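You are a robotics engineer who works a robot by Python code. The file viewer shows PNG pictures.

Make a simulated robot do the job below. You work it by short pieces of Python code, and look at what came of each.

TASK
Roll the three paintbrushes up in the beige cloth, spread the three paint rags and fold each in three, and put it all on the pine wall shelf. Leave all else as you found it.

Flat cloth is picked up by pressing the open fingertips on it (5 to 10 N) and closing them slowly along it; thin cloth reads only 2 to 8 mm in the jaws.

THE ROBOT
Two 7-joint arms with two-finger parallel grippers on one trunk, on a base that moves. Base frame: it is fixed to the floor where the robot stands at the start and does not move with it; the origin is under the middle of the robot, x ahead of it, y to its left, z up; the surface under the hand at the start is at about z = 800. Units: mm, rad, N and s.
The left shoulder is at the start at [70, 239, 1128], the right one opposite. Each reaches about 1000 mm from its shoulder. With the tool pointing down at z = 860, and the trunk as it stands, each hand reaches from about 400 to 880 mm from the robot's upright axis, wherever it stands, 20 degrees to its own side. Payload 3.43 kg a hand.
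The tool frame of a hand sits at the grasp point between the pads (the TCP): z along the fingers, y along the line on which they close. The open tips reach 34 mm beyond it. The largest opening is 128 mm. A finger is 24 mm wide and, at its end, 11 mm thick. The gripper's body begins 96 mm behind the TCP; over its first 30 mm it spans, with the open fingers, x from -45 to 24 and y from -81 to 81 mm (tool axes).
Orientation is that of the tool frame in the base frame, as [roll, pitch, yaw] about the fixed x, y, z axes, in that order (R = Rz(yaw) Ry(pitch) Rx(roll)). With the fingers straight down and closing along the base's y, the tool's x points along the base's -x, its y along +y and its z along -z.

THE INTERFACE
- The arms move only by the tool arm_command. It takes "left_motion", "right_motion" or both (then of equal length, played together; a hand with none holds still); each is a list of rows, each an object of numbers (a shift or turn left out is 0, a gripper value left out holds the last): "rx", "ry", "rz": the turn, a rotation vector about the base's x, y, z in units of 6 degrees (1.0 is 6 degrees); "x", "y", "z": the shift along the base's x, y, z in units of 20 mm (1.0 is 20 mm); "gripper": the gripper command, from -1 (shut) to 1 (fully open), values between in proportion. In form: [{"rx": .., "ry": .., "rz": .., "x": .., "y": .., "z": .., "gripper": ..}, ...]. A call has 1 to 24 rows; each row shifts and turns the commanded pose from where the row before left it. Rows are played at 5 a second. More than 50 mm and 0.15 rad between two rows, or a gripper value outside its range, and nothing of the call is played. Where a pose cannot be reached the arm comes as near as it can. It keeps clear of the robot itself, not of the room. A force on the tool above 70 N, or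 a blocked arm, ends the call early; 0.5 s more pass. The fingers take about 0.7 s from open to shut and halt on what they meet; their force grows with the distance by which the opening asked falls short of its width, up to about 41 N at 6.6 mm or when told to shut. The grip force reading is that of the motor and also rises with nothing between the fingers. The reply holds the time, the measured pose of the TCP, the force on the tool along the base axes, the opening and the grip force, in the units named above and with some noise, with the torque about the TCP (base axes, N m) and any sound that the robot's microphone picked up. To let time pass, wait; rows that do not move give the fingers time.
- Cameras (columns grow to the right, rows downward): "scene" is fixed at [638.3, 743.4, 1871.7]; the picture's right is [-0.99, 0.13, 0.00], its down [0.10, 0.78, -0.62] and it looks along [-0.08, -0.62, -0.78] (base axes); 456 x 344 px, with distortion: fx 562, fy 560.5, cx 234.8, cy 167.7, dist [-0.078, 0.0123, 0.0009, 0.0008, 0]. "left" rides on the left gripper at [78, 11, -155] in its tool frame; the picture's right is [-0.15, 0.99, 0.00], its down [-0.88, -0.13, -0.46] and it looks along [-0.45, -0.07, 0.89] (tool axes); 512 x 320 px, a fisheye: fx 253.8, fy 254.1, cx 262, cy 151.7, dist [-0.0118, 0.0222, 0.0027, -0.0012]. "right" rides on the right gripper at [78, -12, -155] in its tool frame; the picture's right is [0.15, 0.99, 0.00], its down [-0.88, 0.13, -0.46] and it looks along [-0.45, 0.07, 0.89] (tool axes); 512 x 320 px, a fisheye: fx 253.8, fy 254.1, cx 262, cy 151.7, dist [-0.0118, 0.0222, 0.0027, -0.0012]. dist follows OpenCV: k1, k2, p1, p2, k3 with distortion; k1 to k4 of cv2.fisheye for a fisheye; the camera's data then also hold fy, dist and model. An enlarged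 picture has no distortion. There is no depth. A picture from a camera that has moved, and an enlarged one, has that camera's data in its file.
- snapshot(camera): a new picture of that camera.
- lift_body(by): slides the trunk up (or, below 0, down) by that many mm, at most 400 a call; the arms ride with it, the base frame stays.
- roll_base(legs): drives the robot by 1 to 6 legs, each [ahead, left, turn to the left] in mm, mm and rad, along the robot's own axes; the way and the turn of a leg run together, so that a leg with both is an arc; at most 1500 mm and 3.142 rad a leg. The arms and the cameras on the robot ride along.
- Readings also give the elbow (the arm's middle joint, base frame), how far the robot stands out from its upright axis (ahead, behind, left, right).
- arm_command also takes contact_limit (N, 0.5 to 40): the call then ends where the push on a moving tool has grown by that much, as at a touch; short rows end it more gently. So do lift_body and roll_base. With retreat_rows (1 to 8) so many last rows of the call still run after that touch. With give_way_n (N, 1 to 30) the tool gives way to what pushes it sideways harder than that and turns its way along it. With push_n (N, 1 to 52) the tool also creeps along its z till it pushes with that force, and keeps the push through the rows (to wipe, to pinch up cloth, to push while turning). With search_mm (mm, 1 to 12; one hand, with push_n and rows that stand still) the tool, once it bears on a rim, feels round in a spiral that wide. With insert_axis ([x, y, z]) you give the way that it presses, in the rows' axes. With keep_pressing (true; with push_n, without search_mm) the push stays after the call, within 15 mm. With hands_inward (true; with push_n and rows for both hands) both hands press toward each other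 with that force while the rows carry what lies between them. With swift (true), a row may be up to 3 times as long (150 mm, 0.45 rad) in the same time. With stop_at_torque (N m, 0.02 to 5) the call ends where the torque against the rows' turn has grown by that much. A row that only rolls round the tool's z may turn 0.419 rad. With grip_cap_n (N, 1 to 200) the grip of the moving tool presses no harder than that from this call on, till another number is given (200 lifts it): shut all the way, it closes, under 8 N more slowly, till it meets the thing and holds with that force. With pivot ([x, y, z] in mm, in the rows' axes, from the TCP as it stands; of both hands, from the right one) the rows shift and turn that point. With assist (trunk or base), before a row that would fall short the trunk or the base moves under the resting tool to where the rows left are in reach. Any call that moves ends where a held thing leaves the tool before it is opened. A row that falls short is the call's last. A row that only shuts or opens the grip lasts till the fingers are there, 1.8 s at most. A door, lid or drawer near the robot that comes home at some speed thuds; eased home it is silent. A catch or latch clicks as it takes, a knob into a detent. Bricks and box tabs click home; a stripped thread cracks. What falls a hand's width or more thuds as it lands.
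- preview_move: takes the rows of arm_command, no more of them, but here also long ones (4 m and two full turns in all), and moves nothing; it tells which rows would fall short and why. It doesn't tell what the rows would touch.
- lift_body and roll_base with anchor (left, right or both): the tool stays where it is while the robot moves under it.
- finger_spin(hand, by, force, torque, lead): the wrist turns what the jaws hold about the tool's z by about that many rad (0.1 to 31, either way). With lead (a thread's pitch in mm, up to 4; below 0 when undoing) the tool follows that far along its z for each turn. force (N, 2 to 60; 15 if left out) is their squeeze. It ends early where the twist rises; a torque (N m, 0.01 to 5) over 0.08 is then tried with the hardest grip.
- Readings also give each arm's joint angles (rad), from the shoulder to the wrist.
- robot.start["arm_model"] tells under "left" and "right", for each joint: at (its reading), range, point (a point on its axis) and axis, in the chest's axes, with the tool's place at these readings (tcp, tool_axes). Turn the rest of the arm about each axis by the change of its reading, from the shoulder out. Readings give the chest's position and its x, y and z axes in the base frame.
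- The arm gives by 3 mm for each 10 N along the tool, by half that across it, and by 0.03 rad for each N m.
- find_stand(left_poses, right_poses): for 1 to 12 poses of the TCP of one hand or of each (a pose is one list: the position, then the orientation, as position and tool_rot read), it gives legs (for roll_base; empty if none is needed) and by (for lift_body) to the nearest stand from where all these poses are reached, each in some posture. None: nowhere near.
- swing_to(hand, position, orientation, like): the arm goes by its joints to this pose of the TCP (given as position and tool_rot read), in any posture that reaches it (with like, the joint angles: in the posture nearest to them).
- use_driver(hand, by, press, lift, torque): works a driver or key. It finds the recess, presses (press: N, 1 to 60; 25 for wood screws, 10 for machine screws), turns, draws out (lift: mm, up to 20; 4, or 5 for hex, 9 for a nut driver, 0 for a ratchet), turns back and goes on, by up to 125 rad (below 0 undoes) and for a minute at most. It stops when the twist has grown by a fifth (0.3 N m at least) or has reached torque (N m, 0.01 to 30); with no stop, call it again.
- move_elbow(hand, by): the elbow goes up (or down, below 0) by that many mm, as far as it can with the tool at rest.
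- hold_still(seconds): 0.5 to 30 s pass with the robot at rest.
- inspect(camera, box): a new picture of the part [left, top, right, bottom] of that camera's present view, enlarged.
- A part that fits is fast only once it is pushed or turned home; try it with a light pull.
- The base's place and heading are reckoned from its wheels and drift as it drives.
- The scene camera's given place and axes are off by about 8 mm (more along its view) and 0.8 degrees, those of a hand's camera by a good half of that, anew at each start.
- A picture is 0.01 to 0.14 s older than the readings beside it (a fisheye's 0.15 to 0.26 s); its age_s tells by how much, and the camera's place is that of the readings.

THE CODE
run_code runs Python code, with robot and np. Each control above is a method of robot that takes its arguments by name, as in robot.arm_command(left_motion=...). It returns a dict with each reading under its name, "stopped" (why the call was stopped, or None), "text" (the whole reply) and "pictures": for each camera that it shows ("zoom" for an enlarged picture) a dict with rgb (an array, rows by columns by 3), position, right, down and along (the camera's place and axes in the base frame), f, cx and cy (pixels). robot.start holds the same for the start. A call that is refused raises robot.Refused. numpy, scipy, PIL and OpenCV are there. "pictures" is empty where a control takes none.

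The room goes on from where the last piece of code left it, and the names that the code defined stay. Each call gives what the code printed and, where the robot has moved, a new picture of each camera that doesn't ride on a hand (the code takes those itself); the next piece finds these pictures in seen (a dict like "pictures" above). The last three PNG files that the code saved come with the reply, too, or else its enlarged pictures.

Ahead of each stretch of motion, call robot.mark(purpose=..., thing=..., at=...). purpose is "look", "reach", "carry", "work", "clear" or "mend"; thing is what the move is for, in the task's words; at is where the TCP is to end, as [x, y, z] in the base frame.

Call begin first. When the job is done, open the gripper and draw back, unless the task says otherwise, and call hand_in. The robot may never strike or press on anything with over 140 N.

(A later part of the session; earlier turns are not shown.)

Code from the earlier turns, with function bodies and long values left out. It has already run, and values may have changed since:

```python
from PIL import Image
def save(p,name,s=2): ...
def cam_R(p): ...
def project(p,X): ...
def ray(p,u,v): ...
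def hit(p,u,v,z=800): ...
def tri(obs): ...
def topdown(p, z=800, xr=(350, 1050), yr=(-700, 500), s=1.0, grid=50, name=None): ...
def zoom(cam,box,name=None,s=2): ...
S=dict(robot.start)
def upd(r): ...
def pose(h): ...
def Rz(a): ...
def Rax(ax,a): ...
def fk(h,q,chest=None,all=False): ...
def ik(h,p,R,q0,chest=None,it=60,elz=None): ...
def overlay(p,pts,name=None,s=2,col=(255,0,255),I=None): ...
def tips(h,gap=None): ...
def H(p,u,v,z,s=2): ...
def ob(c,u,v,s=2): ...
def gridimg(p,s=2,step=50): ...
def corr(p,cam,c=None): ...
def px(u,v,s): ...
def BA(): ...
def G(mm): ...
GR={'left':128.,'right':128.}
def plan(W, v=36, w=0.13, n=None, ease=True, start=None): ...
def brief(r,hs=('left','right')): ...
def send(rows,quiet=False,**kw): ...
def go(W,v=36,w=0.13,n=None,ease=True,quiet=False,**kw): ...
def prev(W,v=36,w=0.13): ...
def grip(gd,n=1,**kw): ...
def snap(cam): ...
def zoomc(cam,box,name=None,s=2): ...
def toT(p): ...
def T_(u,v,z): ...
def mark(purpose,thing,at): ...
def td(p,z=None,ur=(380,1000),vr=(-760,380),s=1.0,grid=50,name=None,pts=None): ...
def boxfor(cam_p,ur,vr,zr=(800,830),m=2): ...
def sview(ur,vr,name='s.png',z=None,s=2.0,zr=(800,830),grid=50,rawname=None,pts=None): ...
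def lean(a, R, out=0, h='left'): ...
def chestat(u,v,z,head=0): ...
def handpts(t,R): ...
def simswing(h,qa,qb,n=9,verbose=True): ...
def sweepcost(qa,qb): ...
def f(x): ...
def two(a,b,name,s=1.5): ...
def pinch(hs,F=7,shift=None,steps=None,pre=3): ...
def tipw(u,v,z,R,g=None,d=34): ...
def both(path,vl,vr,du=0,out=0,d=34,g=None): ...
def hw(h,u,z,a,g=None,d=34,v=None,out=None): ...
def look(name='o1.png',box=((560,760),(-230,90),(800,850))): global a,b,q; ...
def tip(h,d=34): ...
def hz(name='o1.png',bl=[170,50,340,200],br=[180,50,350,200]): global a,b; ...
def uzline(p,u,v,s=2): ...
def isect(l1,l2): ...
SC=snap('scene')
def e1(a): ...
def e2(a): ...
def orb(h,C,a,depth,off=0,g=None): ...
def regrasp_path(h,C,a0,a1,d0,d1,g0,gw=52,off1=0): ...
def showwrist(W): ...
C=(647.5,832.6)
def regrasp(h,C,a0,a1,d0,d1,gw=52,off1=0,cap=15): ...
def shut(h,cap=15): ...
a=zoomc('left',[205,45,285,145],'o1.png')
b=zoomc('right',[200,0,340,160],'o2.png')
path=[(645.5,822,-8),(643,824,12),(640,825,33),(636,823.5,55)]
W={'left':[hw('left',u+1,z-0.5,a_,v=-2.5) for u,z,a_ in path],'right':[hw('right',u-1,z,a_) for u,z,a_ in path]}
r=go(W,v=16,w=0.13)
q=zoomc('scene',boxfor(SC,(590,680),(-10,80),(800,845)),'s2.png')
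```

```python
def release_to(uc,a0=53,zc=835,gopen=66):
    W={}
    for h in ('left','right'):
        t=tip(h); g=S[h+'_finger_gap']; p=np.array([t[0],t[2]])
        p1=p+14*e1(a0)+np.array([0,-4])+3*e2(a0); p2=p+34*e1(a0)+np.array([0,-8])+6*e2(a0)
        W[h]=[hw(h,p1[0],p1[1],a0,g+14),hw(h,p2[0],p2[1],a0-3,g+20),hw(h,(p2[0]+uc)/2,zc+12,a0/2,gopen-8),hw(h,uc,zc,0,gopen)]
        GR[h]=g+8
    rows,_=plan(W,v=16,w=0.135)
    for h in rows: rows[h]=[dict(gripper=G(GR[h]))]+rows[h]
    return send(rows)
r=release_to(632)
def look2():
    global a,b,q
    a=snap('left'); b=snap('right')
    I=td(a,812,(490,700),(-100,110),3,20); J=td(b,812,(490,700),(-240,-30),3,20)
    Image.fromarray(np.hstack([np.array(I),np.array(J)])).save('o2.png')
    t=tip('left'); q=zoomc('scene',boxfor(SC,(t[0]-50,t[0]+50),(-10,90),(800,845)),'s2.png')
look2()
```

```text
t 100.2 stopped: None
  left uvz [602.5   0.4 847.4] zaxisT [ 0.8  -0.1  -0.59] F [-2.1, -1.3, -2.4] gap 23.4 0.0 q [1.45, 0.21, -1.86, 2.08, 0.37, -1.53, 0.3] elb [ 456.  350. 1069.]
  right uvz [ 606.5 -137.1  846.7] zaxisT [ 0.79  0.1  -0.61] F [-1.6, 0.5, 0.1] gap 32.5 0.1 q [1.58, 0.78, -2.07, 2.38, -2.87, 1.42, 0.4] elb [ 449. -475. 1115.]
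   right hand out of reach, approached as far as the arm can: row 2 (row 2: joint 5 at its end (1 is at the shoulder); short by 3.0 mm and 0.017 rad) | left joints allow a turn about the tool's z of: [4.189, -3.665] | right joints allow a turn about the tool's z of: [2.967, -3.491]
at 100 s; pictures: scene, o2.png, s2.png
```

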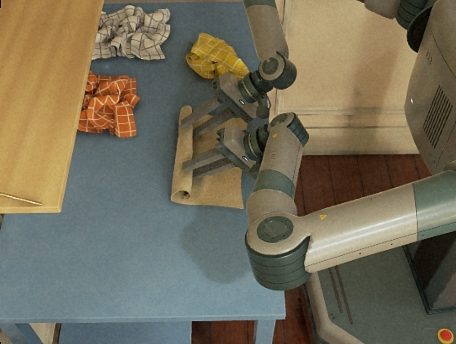

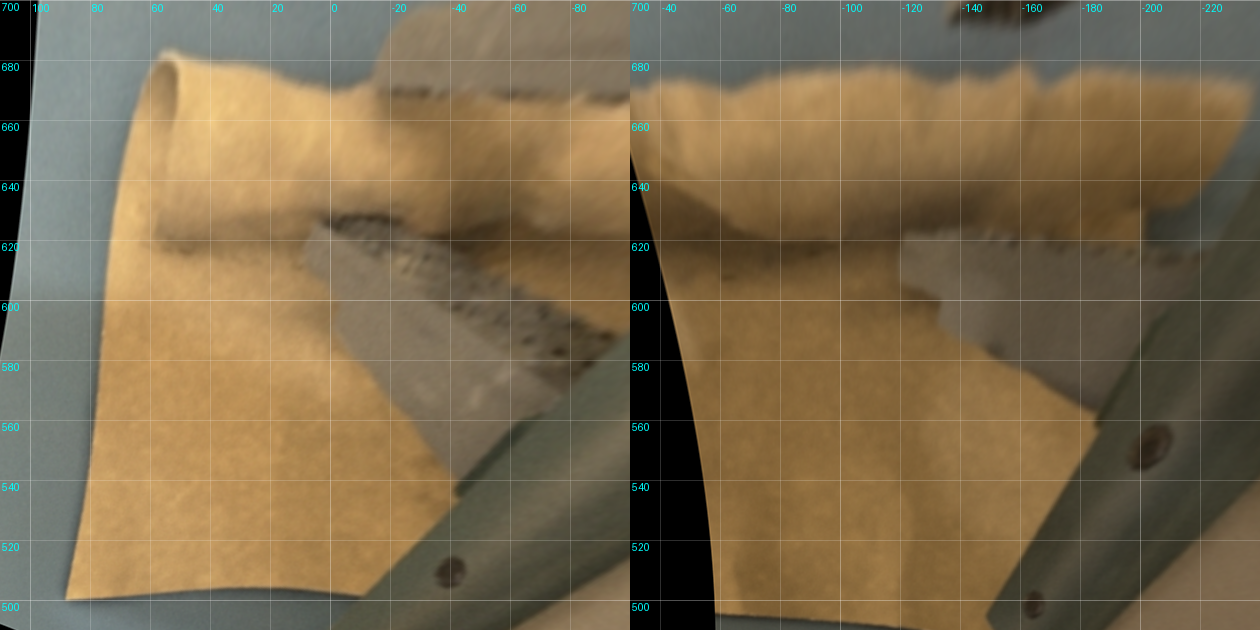

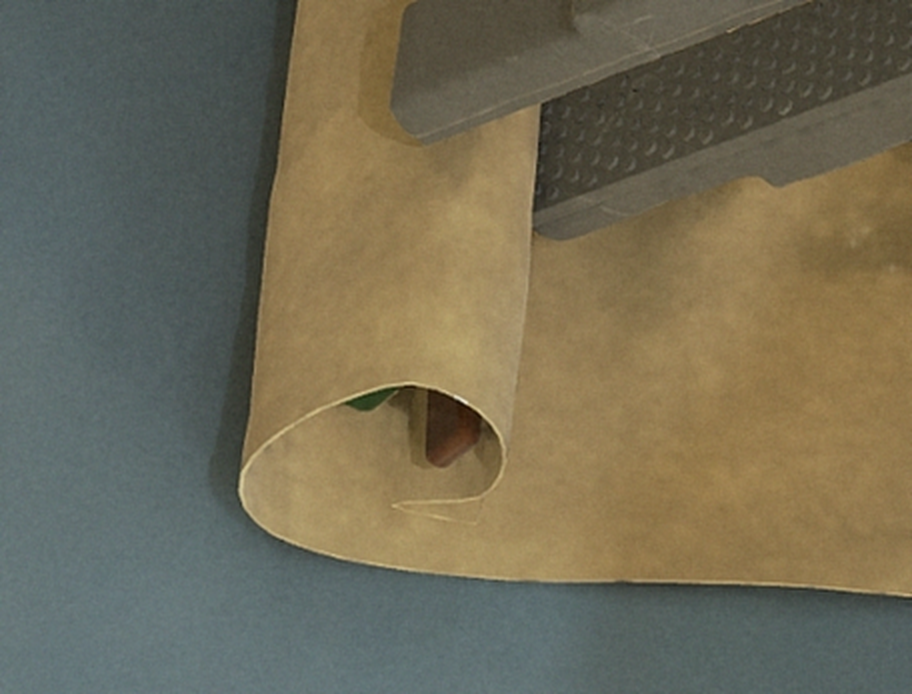

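```python
W={}
for h in ('left','right'):
    W[h]=[hw(h,612,838,45,44),hw(h,622,850,22,60),hw(h,643,838,0,70)]
r=go(W,v=16,w=0.135)
look2()
```

```text
t 102.7 stopped: None
  left uvz [642.8   0.6 872.1] zaxisT [-0.   -0.11 -0.99] F [0.1, 0.7, -0.7] gap 68.4 0.0 q [1.53, 0.13, -1.56, 1.38, 1.58, -1.47, -0.44] elb [ 466.  318. 1111.]
  right uvz [ 642.7 -136.5  871.9] zaxisT [-0.    0.11 -0.99] F [0.2, 0.3, 0.4] gap 68.9 0.1 q [1.78, 0.7, -1.94, 1.75, -1.4, 1.22, -0.47] elb [ 465. -441. 1190.]
   left joints allow a turn about the tool's z of: [2.443, -3.491] | right joints allow a turn about the tool's z of: [3.665, -2.443]
at 103 s; pictures: scene, o2.png, s2.png
```

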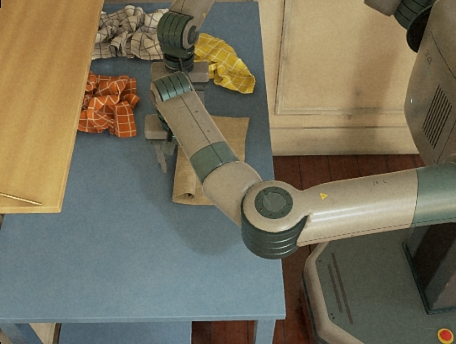

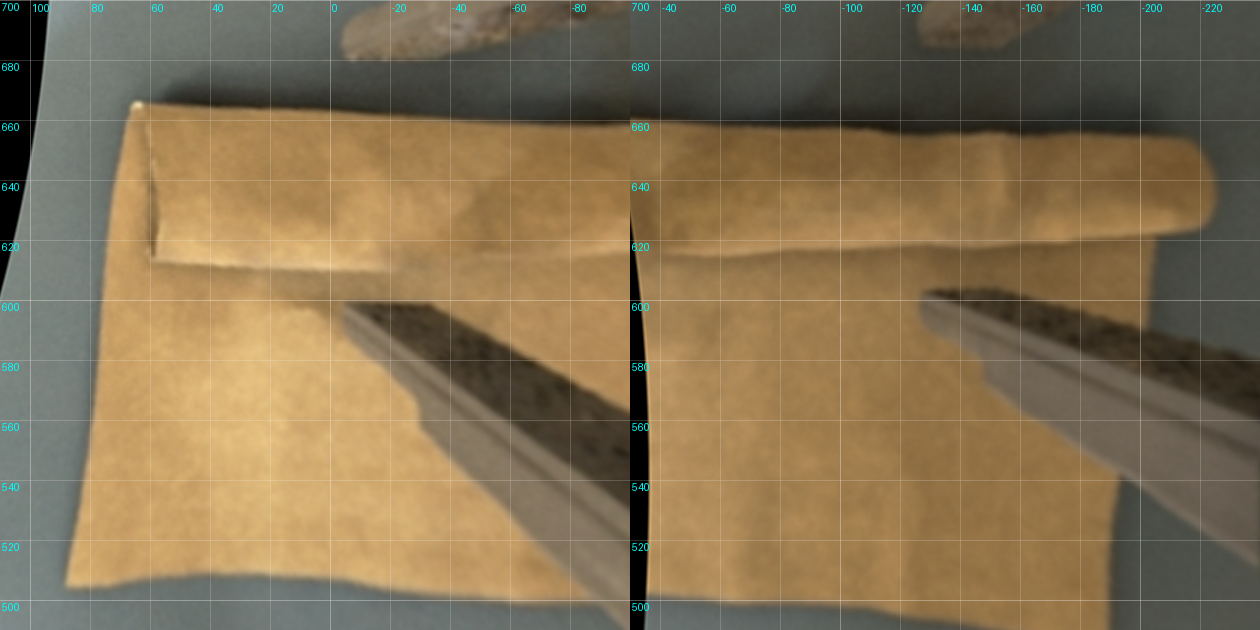

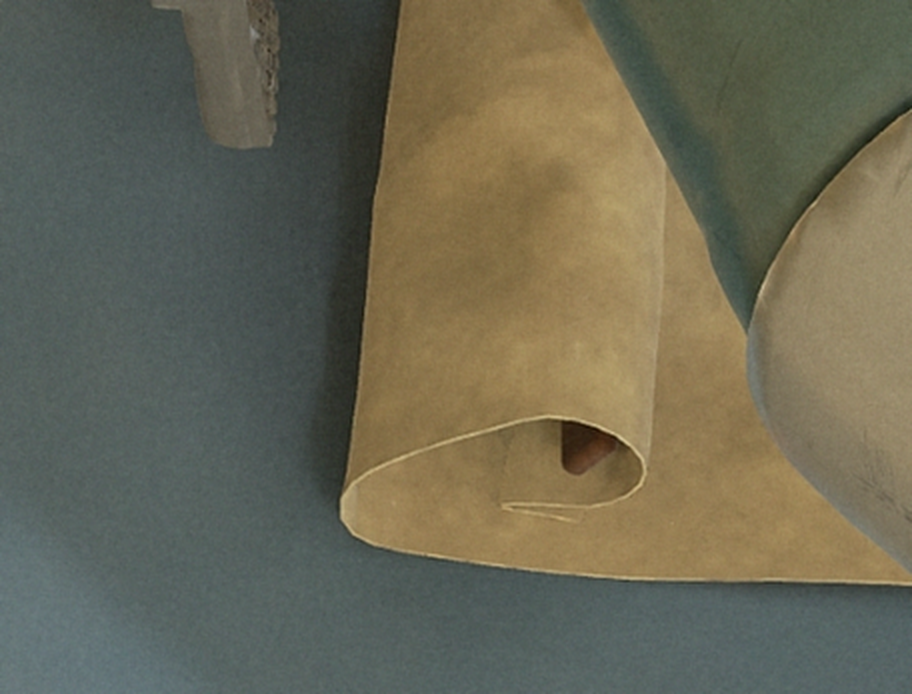

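```python
mark('work','beige cloth',hw('left',636,804,0)[0])
r=go({'left':[hw('left',637,822,0,64),hw('left',636,803.3,0,62)],'right':[hw('right',638,822,0,60),hw('right',637,802.5,0,56)]},v=10,quiet=True)
r=shut(['left','right']); print(tip('left'),tip('right'))
hz(br=[150,40,380,260]); q=zoomc('scene',boxfor(SC,(590,680),(-10,90),(800,845)),'s2.png')
```

```text
t 108.8 stopped: None
  left uvz [635.    0.7 837.3] zaxisT [ 0.   -0.1  -0.99] F [-2.0, 0.1, -0.3] gap 19.5 11.9 q [1.49, 0.14, -1.59, 1.4, 1.53, -1.43, -0.42] elb [ 464.  320. 1093.]
  right uvz [ 636.1 -136.7  836.4] zaxisT [-0.01  0.1  -0.99] F [-2.0, 0.8, 0.1] gap 19.5 12.0 q [1.73, 0.69, -1.96, 1.75, -1.45, 1.17, -0.45] elb [ 469. -439. 1173.]
   left joints allow a turn about the tool's z of: [2.443, -3.491] | right joints allow a turn about the tool's z of: [3.665, -2.443]
[635.04  -2.82 803.49] [ 635.86 -133.15  802.59]
at 109 s; pictures: scene, o1.png, s2.png
```

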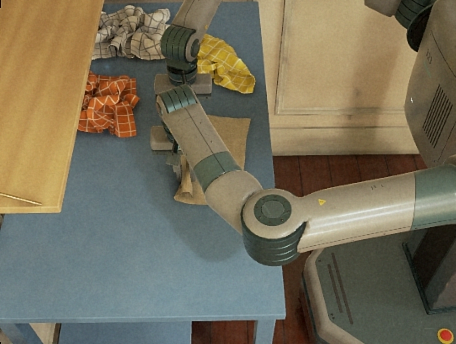

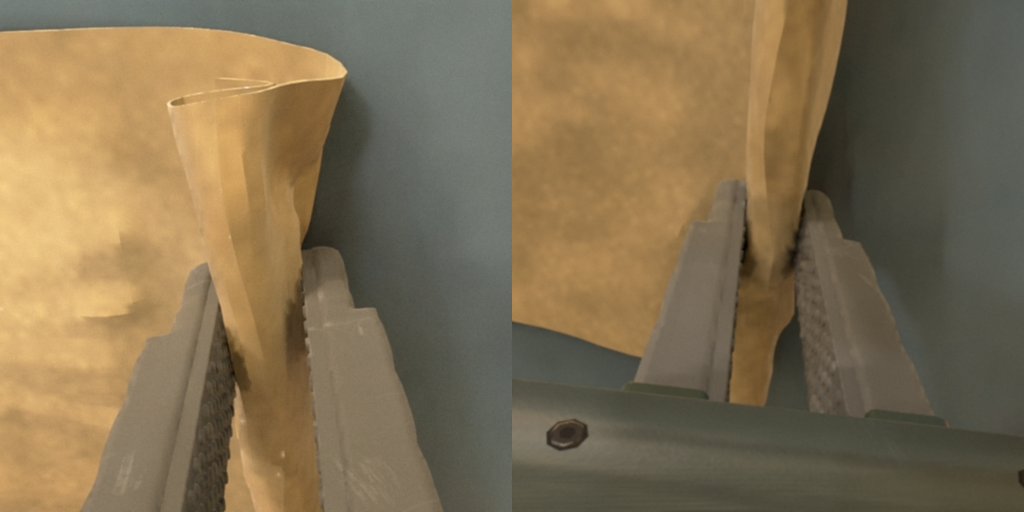

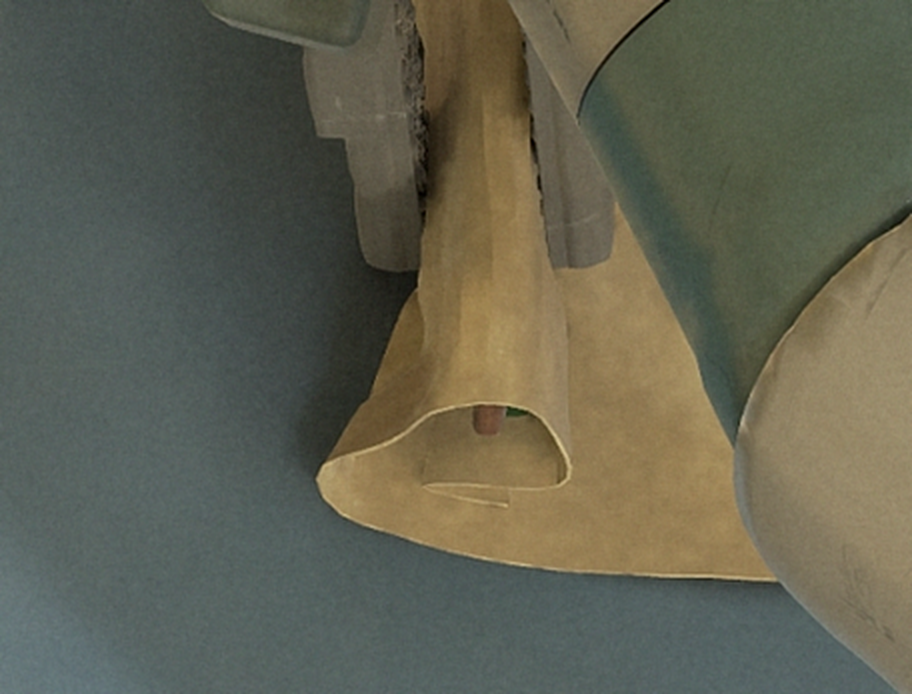

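```python
path=[(635,813,12),(635,821,25),(635,827,38),(635,830,50)]
W={'left':[hw('left',u,z,a_) for u,z,a_ in path],'right':[hw('right',u+0.5,z-0.7,a_) for u,z,a_ in path]}
r=go(W,v=16,w=0.13)
q=zoomc('scene',boxfor(SC,(590,680),(-10,90),(800,855)),'s1.png')
C=np.array([635,830])+12*e1(50)
r=regrasp('left',C,50,-30,12,16,gw=56); brief(r,['left'])
hz(br=[150,40,380,260]); q=zoomc('scene',boxfor(SC,(590,680),(-10,90),(800,855)),'s2.png')
```

```text
t 114.4 stopped: None
  left uvz [610.3   1.1 851.2] zaxisT [ 0.76 -0.11 -0.64] F [-1.3, -0.1, -1.4] gap 19.5 13.2 q [1.48, 0.22, -1.84, 2.05, 0.47, -1.47, 0.28] elb [ 455.  354. 1081.]
  right uvz [ 610.  -136.9  850.6] zaxisT [ 0.77  0.1  -0.64] F [-2.1, -0.7, -0.2] gap 19.5 12.9 q [1.62, 0.78, -2.09, 2.37, -2.8, 1.39, 0.39] elb [ 451. -472. 1130.]
   left joints allow a turn about the tool's z of: [4.189, -3.84] | right joints allow a turn about the tool's z of: [3.316, -3.84]
t 118.5 stopped: None
  left uvz [639.3  -0.4 862.8] zaxisT [-0.48 -0.1  -0.87] F [9.5, -0.4, 12.9] gap 51.5 0.0 q [1.47, -0.11, -1.52, 0.7, 1.87, -1.85, -0.81] elb [ 469.  214. 1087.]
   left joints allow a turn about the tool's z of: [2.094, -3.84]
at 119 s; pictures: scene, s1.png, o1.png, s2.png
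```

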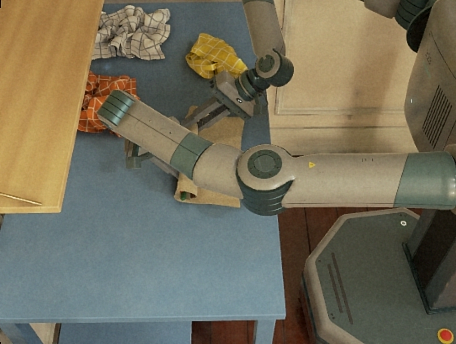

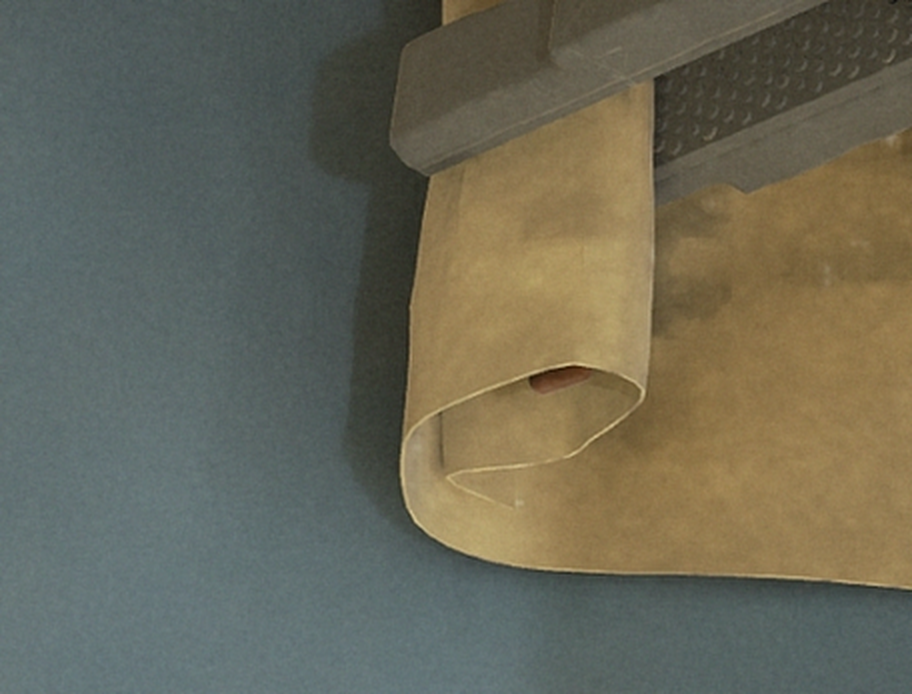

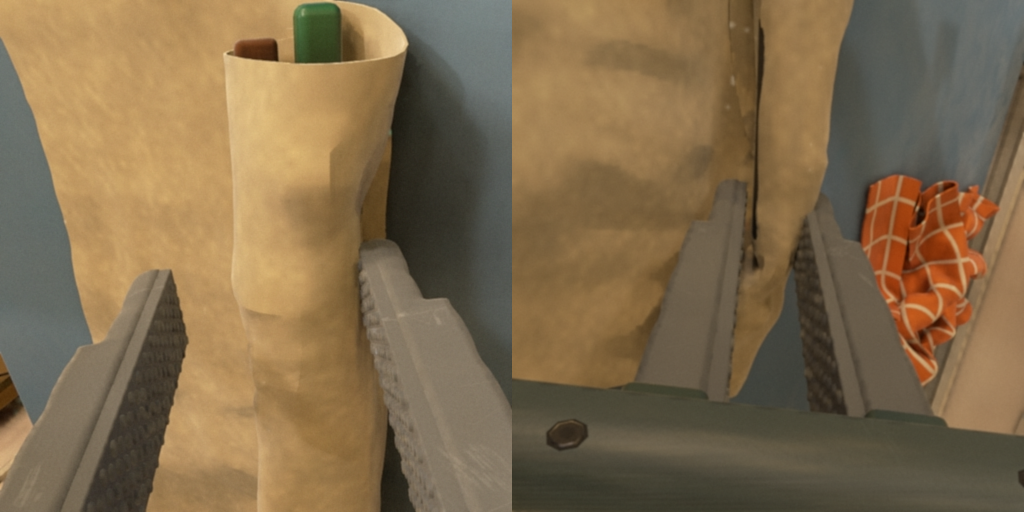

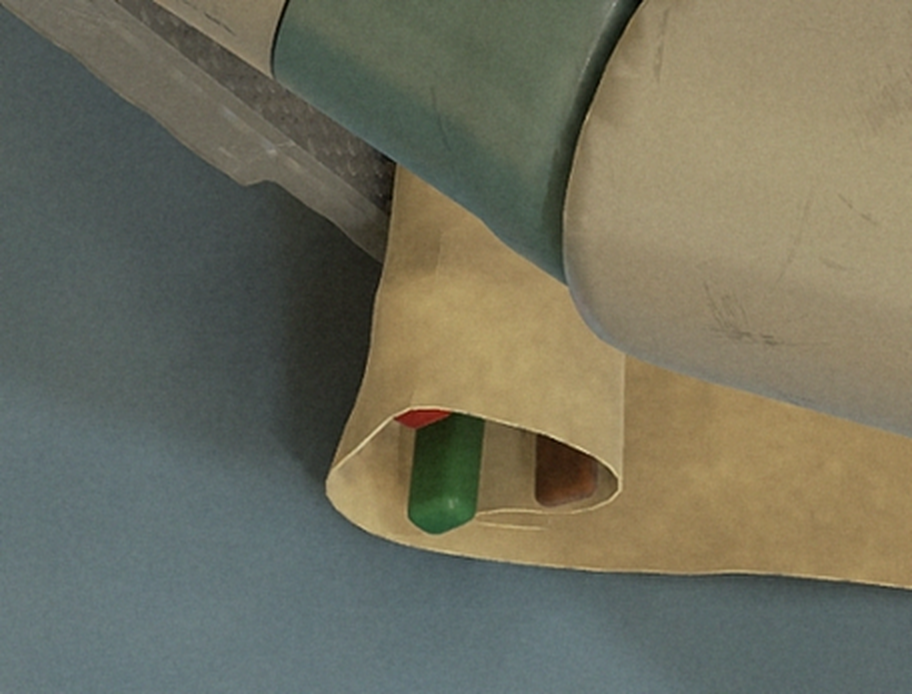

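```python
mark('mend','beige cloth',hw('left',632,836,-10)[0])
r=go({'left':[hw('left',631,843,-22,66),hw('left',636,838,0,70)]},v=12)
a=snap('left'); b=snap('right'); two(a,b,'o1.png',2)
zb=zoomc('right',[215,60,315,190],'o2.png'); q=zoomc('scene',boxfor(SC,(590,680),(-10,90),(800,855)),'s2.png')
```

```text
t 120.7 stopped: None
  left uvz [630.9   0.7 862.4] zaxisT [-0.02 -0.1  -0.99] F [0.7, 0.5, 0.3] gap 69.7 0.1 q [1.55, 0.14, -1.61, 1.41, 1.6, -1.44, -0.41] elb [ 466.  320. 1115.]
   left joints allow a turn about the tool's z of: [2.443, -3.491]
at 122 s; pictures: scene, o1.png, o2.png, s2.png
```

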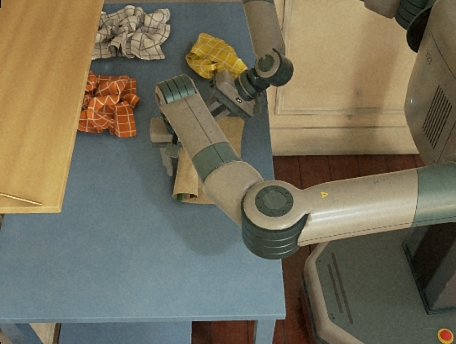

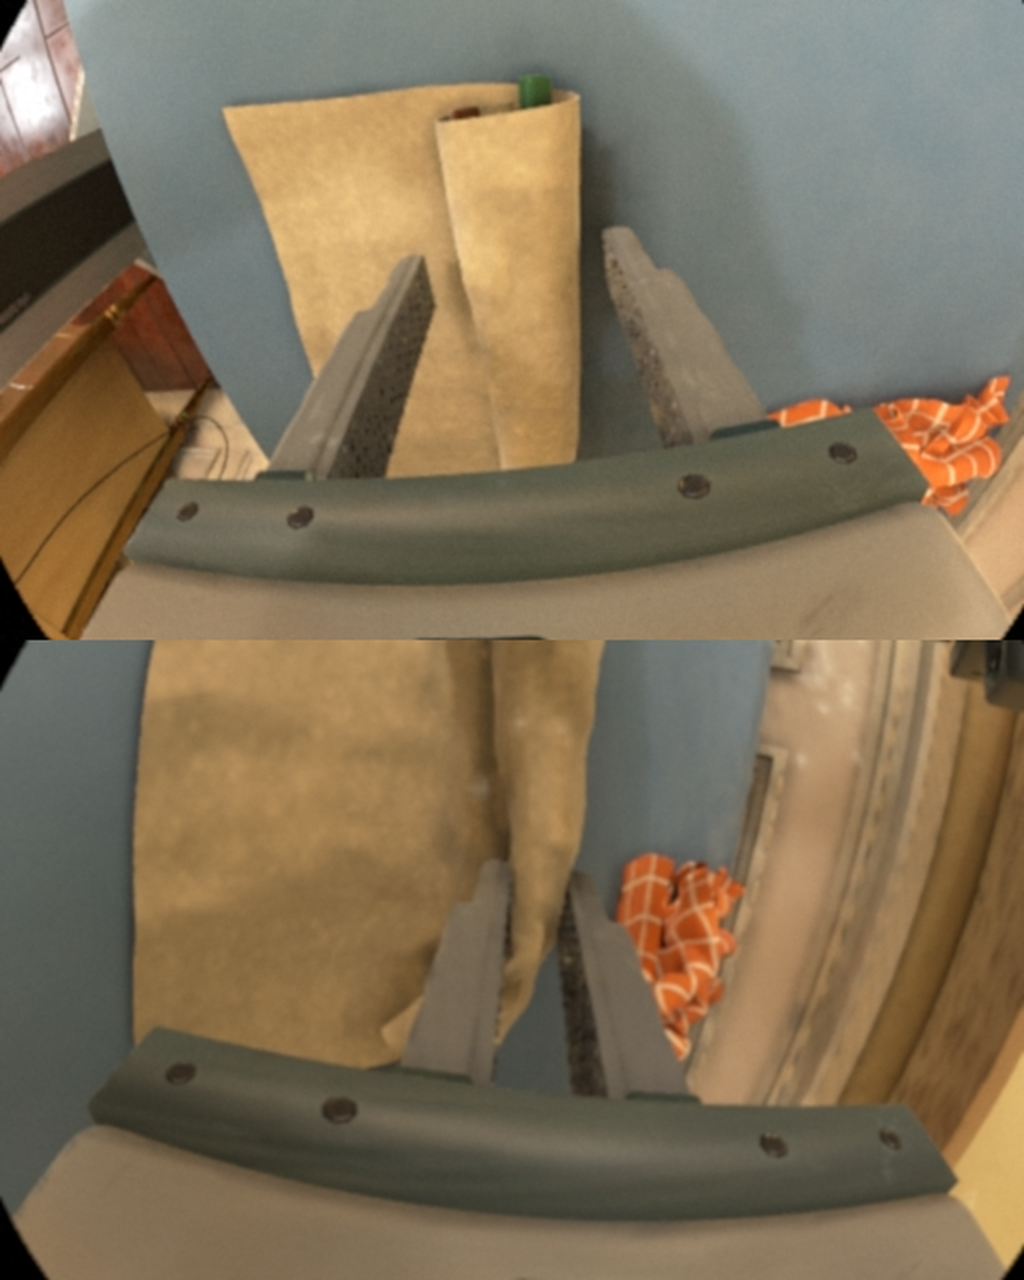

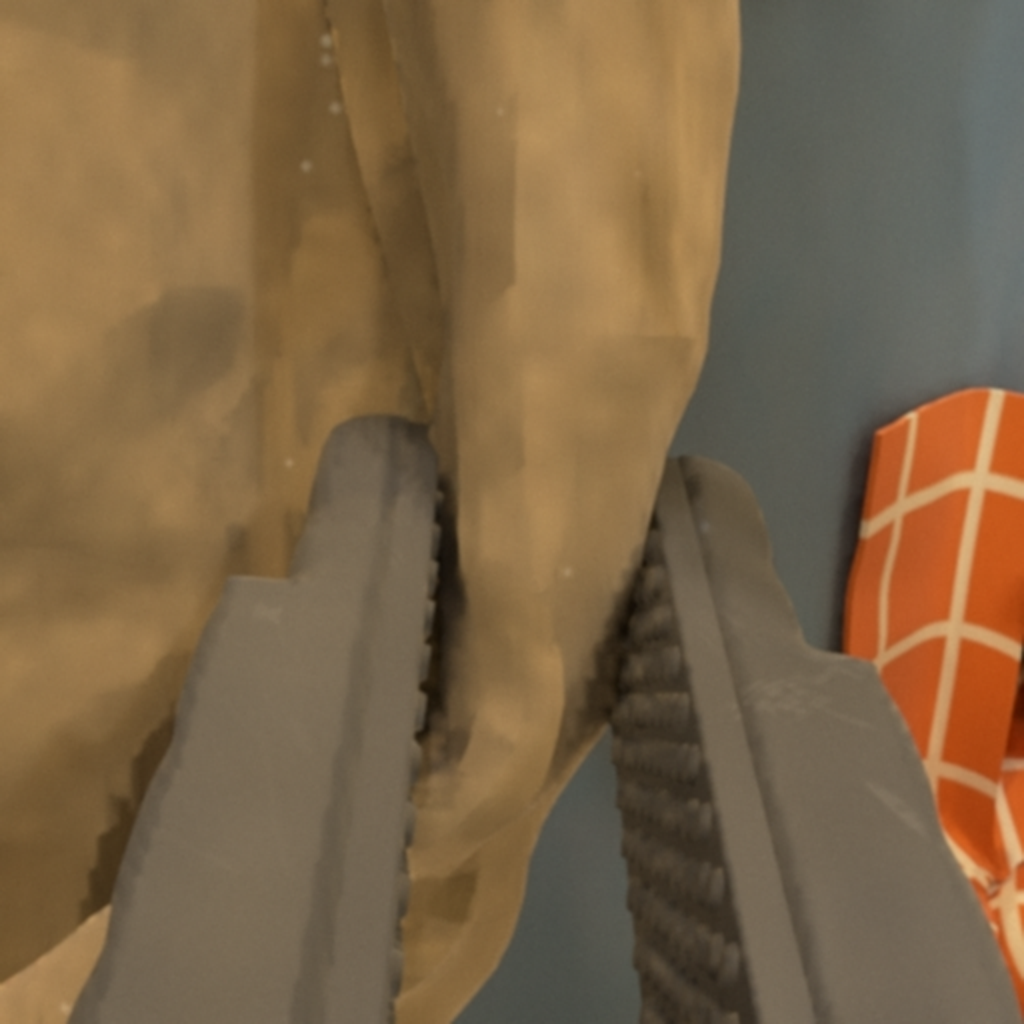

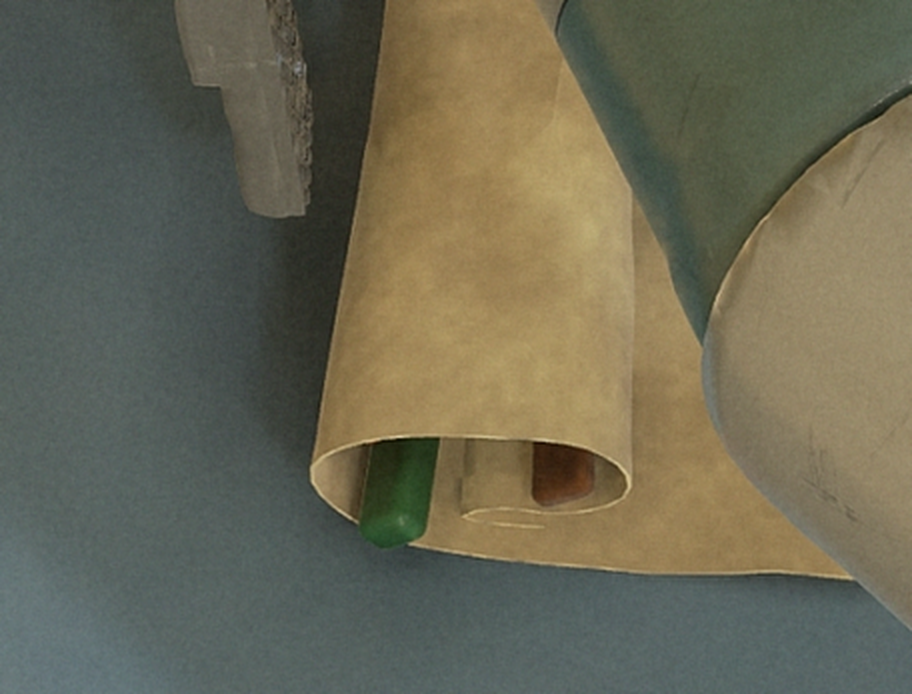

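```python
def tri2(L): 
    X,e=tri([(p,*px(u,v,s)) for p,u,v,s in L]); return toT(X),np.round(e,1)
print('green',tri2([(q,392,530,2),(a,535,78,2)]))
print('dark',tri2([(q,563,502,2),(a,466,110,2)]))
print('front',tri2([(q,631,480,2),(a,438,122,2)]))
print('rear',tri2([(q,312,472,2),(a,579,97,2)]))
print('corner',toT(H(a,224,108,802)))
I=td(a,806,(490,700),(-100,110),3,20); J=td(b,803,(490,700),(-240,-30),3,20)
Image.fromarray(np.hstack([np.array(I),np.array(J)])).save('o2.png')
q2=zoomc('scene',boxfor(SC,(480,700),(-240,-100),(800,855)),'s2.png')
```

```text
green (array([648.17,  67.82, 811.24]), array([0.6, 0.6]))
dark (array([618.96,  58.23, 805.4 ]), array([0.1, 0.1]))
front (array([607.08,  55.63, 807.94]), array([0.2, 0.2]))
rear (array([662.79,  59.28, 817.11]), array([0., 0.]))
corner [510.77  83.92 802.  ]
at 124 s; pictures: o2.png, s2.png
```

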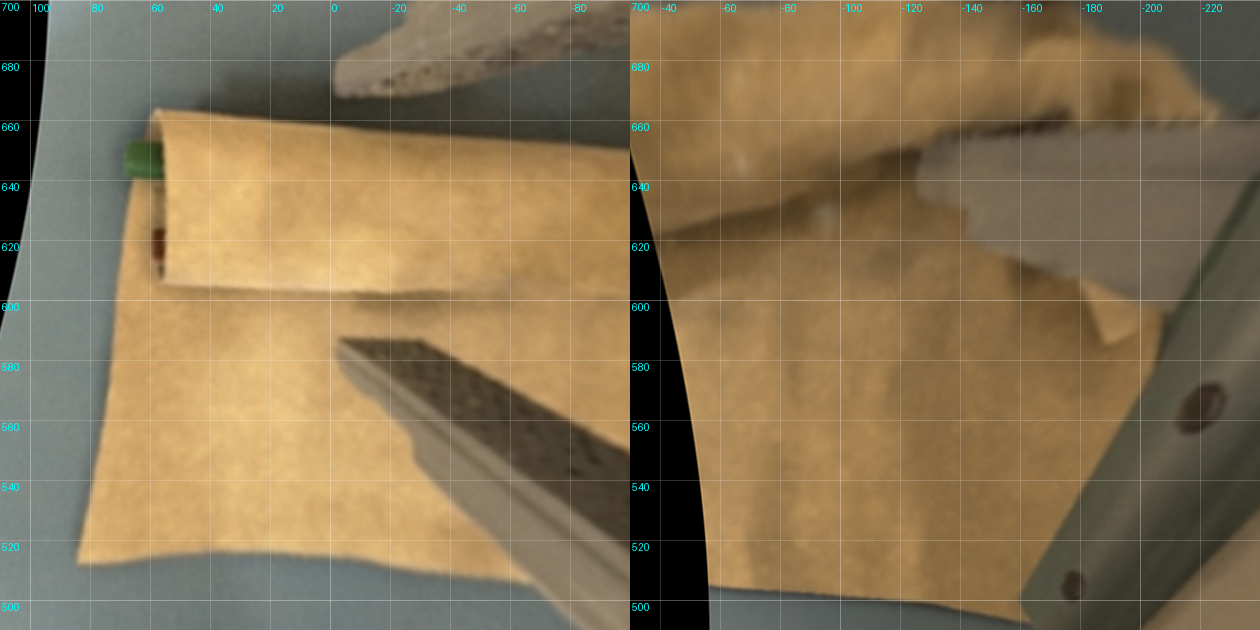

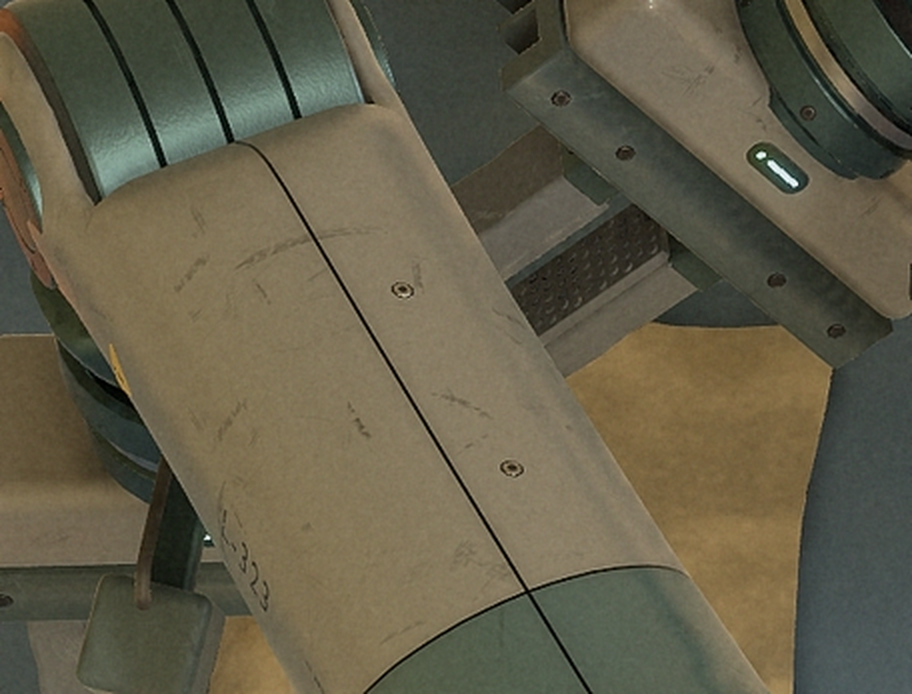

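```python
zb=zoomc('right',[150,130,310,240],'o1.png')
r=go({'right':[hw('right',624,819.5,49)]},n=3,quiet=True)
GR['right']=28
rows,_=plan({'right':[hw('right',612,825,48,34),hw('right',596,838,44,44),hw('right',606,852,20,60),hw('right',627,846,0,70)]},v=16,w=0.135)
rows['right']=[dict(gripper=G(28))]+rows['right']
r=send(rows)
look2(); zb=zoomc('right',[150,20,370,240],'o3.png')
```

```text
t 131.4 stopped: None
  right uvz [ 627.7 -136.5  880.6] zaxisT [-0.01  0.11 -0.99] F [0.5, -0.2, 0.7] gap 68.4 0.1 q [1.82, 0.71, -1.96, 1.8, -1.38, 1.21, -0.44] elb [ 461. -446. 1201.]
   right joints allow a turn about the tool's z of: [3.665, -2.443]
at 131 s; pictures: scene, o2.png, s2.png, o3.png
```

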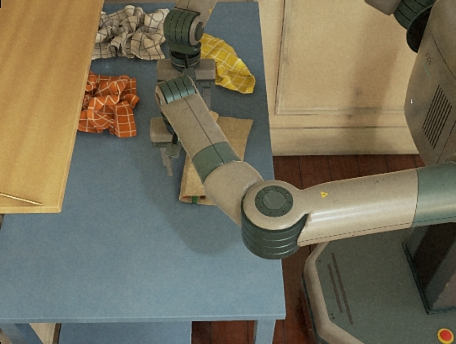

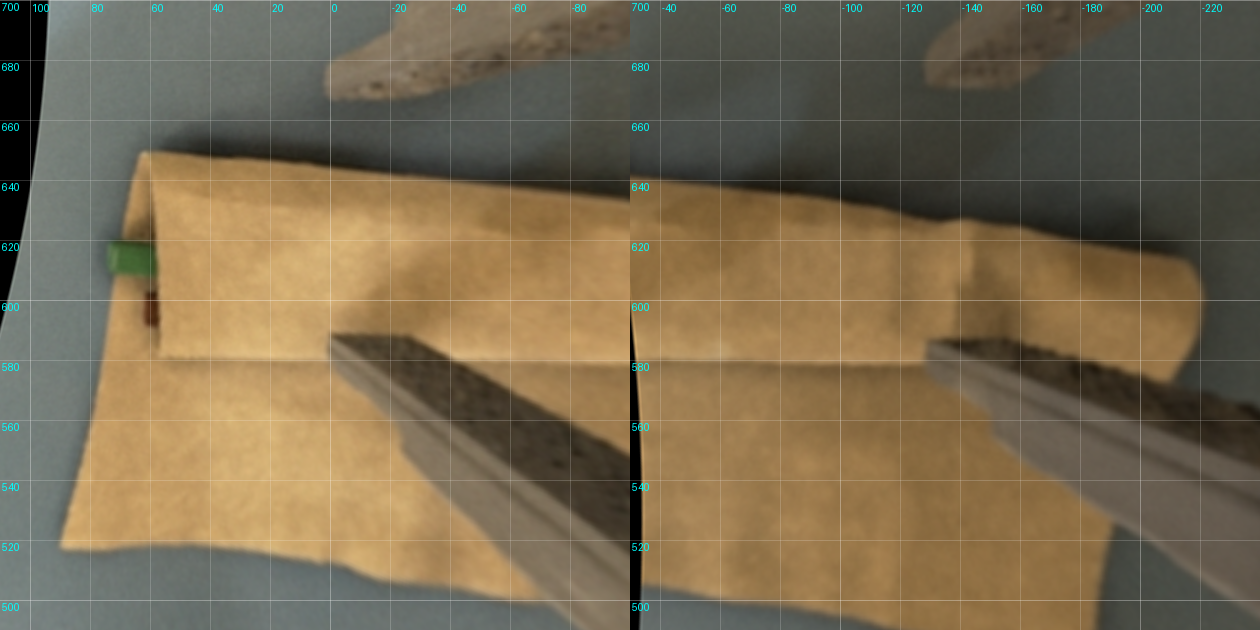

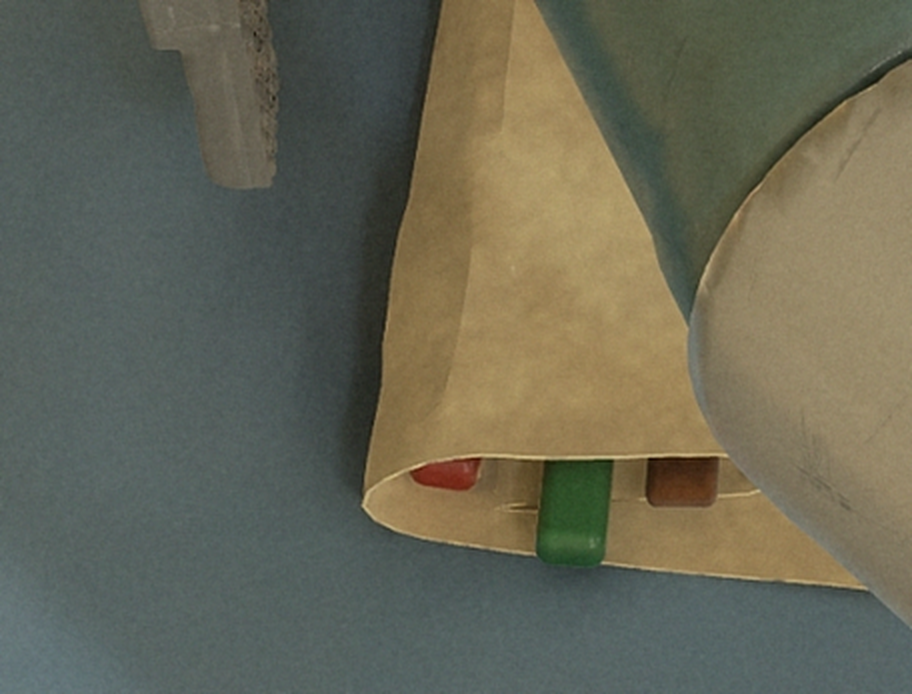

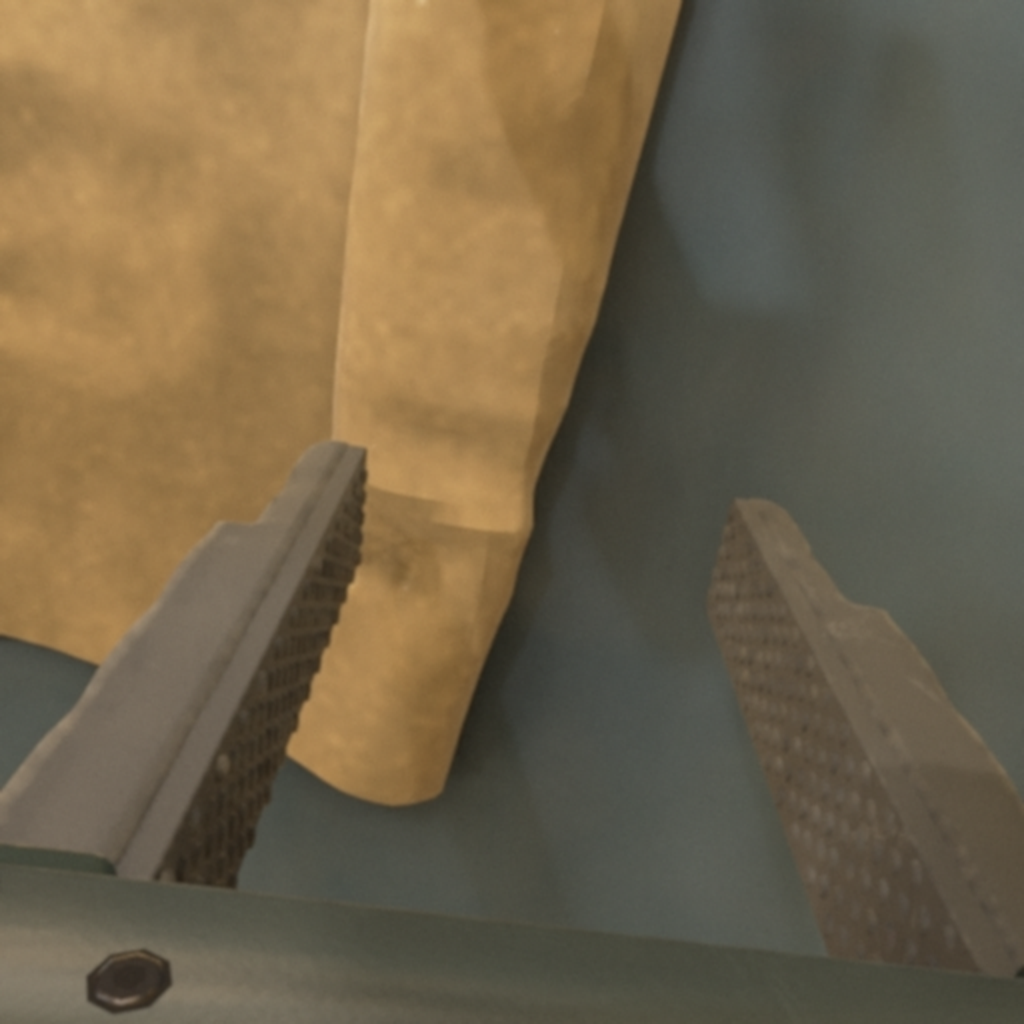

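```python
mark('mend','paintbrushes in the beige cloth',hw('left',607,805,0,v=70,out=0)[0])
W={'left':[hw('left',620,834,0,30,v=60,out=3),hw('left',607,820,0,13,v=96,out=0),hw('left',607,805,0,13,v=95,out=0)]}
r=go(W,v=22,quiet=True)
r=go({'left':[hw('left',607,805,0,13,v=69,out=0)]},v=7)
q=zoomc('scene',boxfor(SC,(560,660),(0,110),(800,845)),'s2.png')
VL,VR=18,-112
W={'left':[hw('left',607,822,0,30,v=74,out=0),hw('left',610,836,0,70,v=50,out=3),hw('left',613,830,0,86)],
   'right':[hw('right',622,844,0,70,v=-133),hw('right',612,838,0,70,v=-125),hw('right',605,830,0,72)]}
r=go(W,v=18)
look2()
```

```text
t 135.1 stopped: None
  left uvz [607.1  68.1 838.7] zaxisT [-0.01  0.   -1.  ] F [-0.1, 1.1, 0.4] gap 15.6 0.1 q [1.52, 0.26, -1.65, 1.57, 1.52, -1.48, -0.36] elb [ 453.  369. 1110.]
   left joints allow a turn about the tool's z of: [2.618, -3.316]
t 136.8 stopped: None
  left uvz [613.2  21.5 864.2] zaxisT [ 0.01 -0.1  -0.99] F [-0.1, 0.4, -0.7] gap 85.5 0.1 q [1.53, 0.21, -1.59, 1.54, 1.56, -1.44, -0.36] elb [ 459.  351. 1115.]
  right uvz [ 604.7 -115.5  863.7] zaxisT [-0.   0.1 -1. ] F [0.5, -0.2, 0.3] gap 71.5 0.1 q [1.79, 0.68, -1.98, 1.87, -1.45, 1.18, -0.33] elb [ 469. -434. 1199.]
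   left joints allow a turn about the tool's z of: [2.618, -3.316] | right joints allow a turn about the tool's z of: [3.491, -2.618]
at 137 s; pictures: scene, o2.png, s2.png
```

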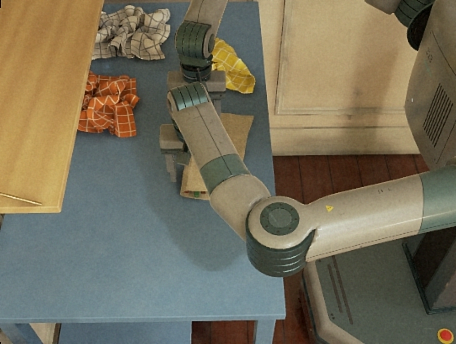

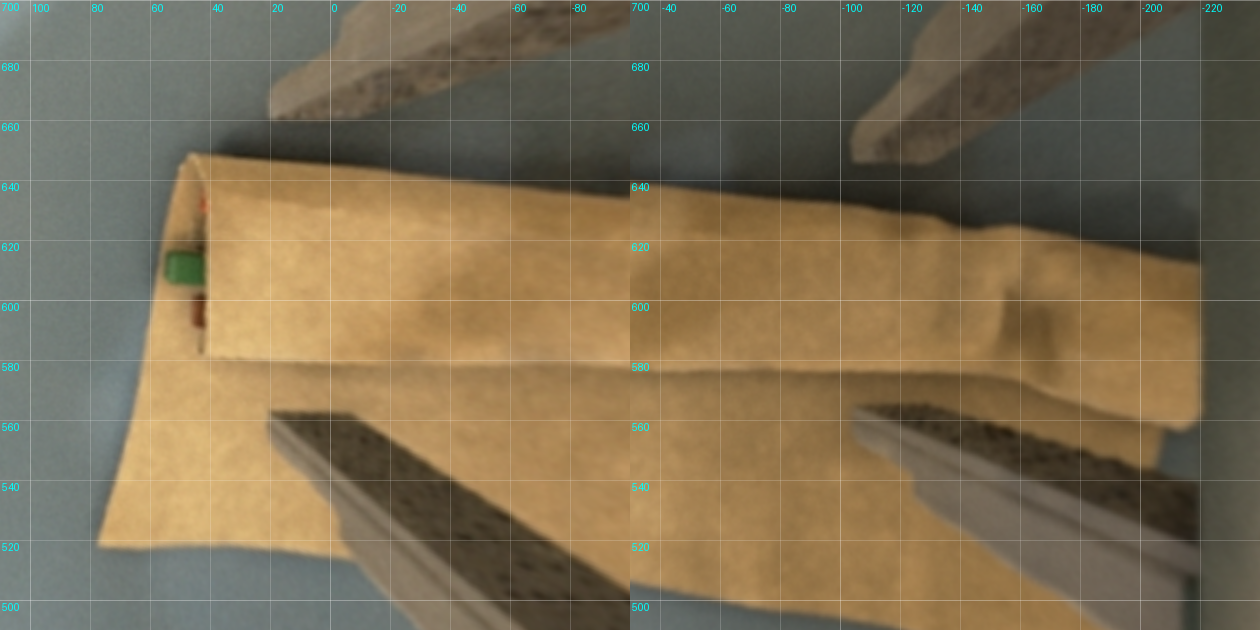

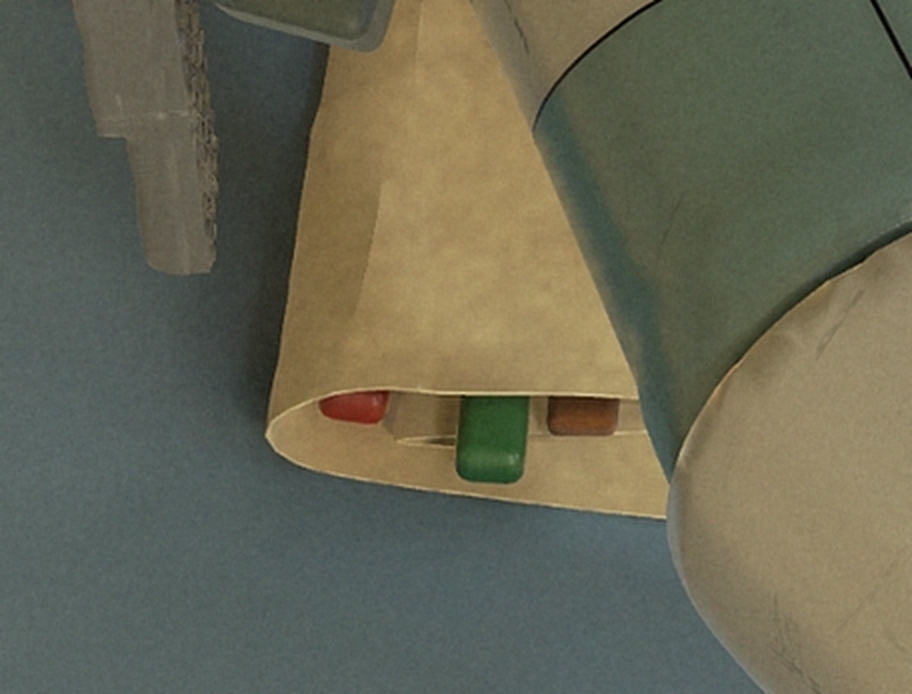

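```python
VL,VR=6,-122
mark('work','beige cloth',hw('left',612,804,0)[0])
r=go({'left':[hw('left',613,816,0,82),hw('left',612,803.3,0,80)],'right':[hw('right',604,816,0,70),hw('right',603,802.5,0,68)]},v=10,quiet=True)
rows={'left':[dict(x=-0.1,gripper=G(60)),dict(x=-0.1,gripper=G(46)),dict(gripper=-1)],'right':[dict(x=0.05,gripper=G(56)),dict(x=0.05,gripper=G(46)),dict(gripper=-1)]}
r=send(rows,grip_cap_n=18); print(tip('left'),tip('right'))
hz(br=[150,40,380,260]); q=zoomc('scene',boxfor(SC,(560,660),(-10,90),(800,845)),'s2.png')
```

```text
t 142.3 stopped: None
  left uvz [608.2   8.9 836.3] zaxisT [-0.   -0.11 -0.99] F [-1.3, -0.7, -0.1] gap 19.8 16.1 q [1.48, 0.19, -1.61, 1.52, 1.52, -1.41, -0.35] elb [ 460.  341. 1095.]
  right uvz [ 605.5 -125.1  836.9] zaxisT [ 0.01  0.11 -0.99] F [4.2, 1.0, 1.7] gap 19.0 15.7 q [1.75, 0.7, -1.99, 1.87, -1.5, 1.13, -0.33] elb [ 466. -443. 1181.]
   left joints allow a turn about the tool's z of: [2.618, -3.316] | right joints allow a turn about the tool's z of: [3.316, -2.618]
[608.02   5.21 802.5 ] [ 605.7  -121.24  803.12]
at 143 s; pictures: scene, o1.png, s2.png
```

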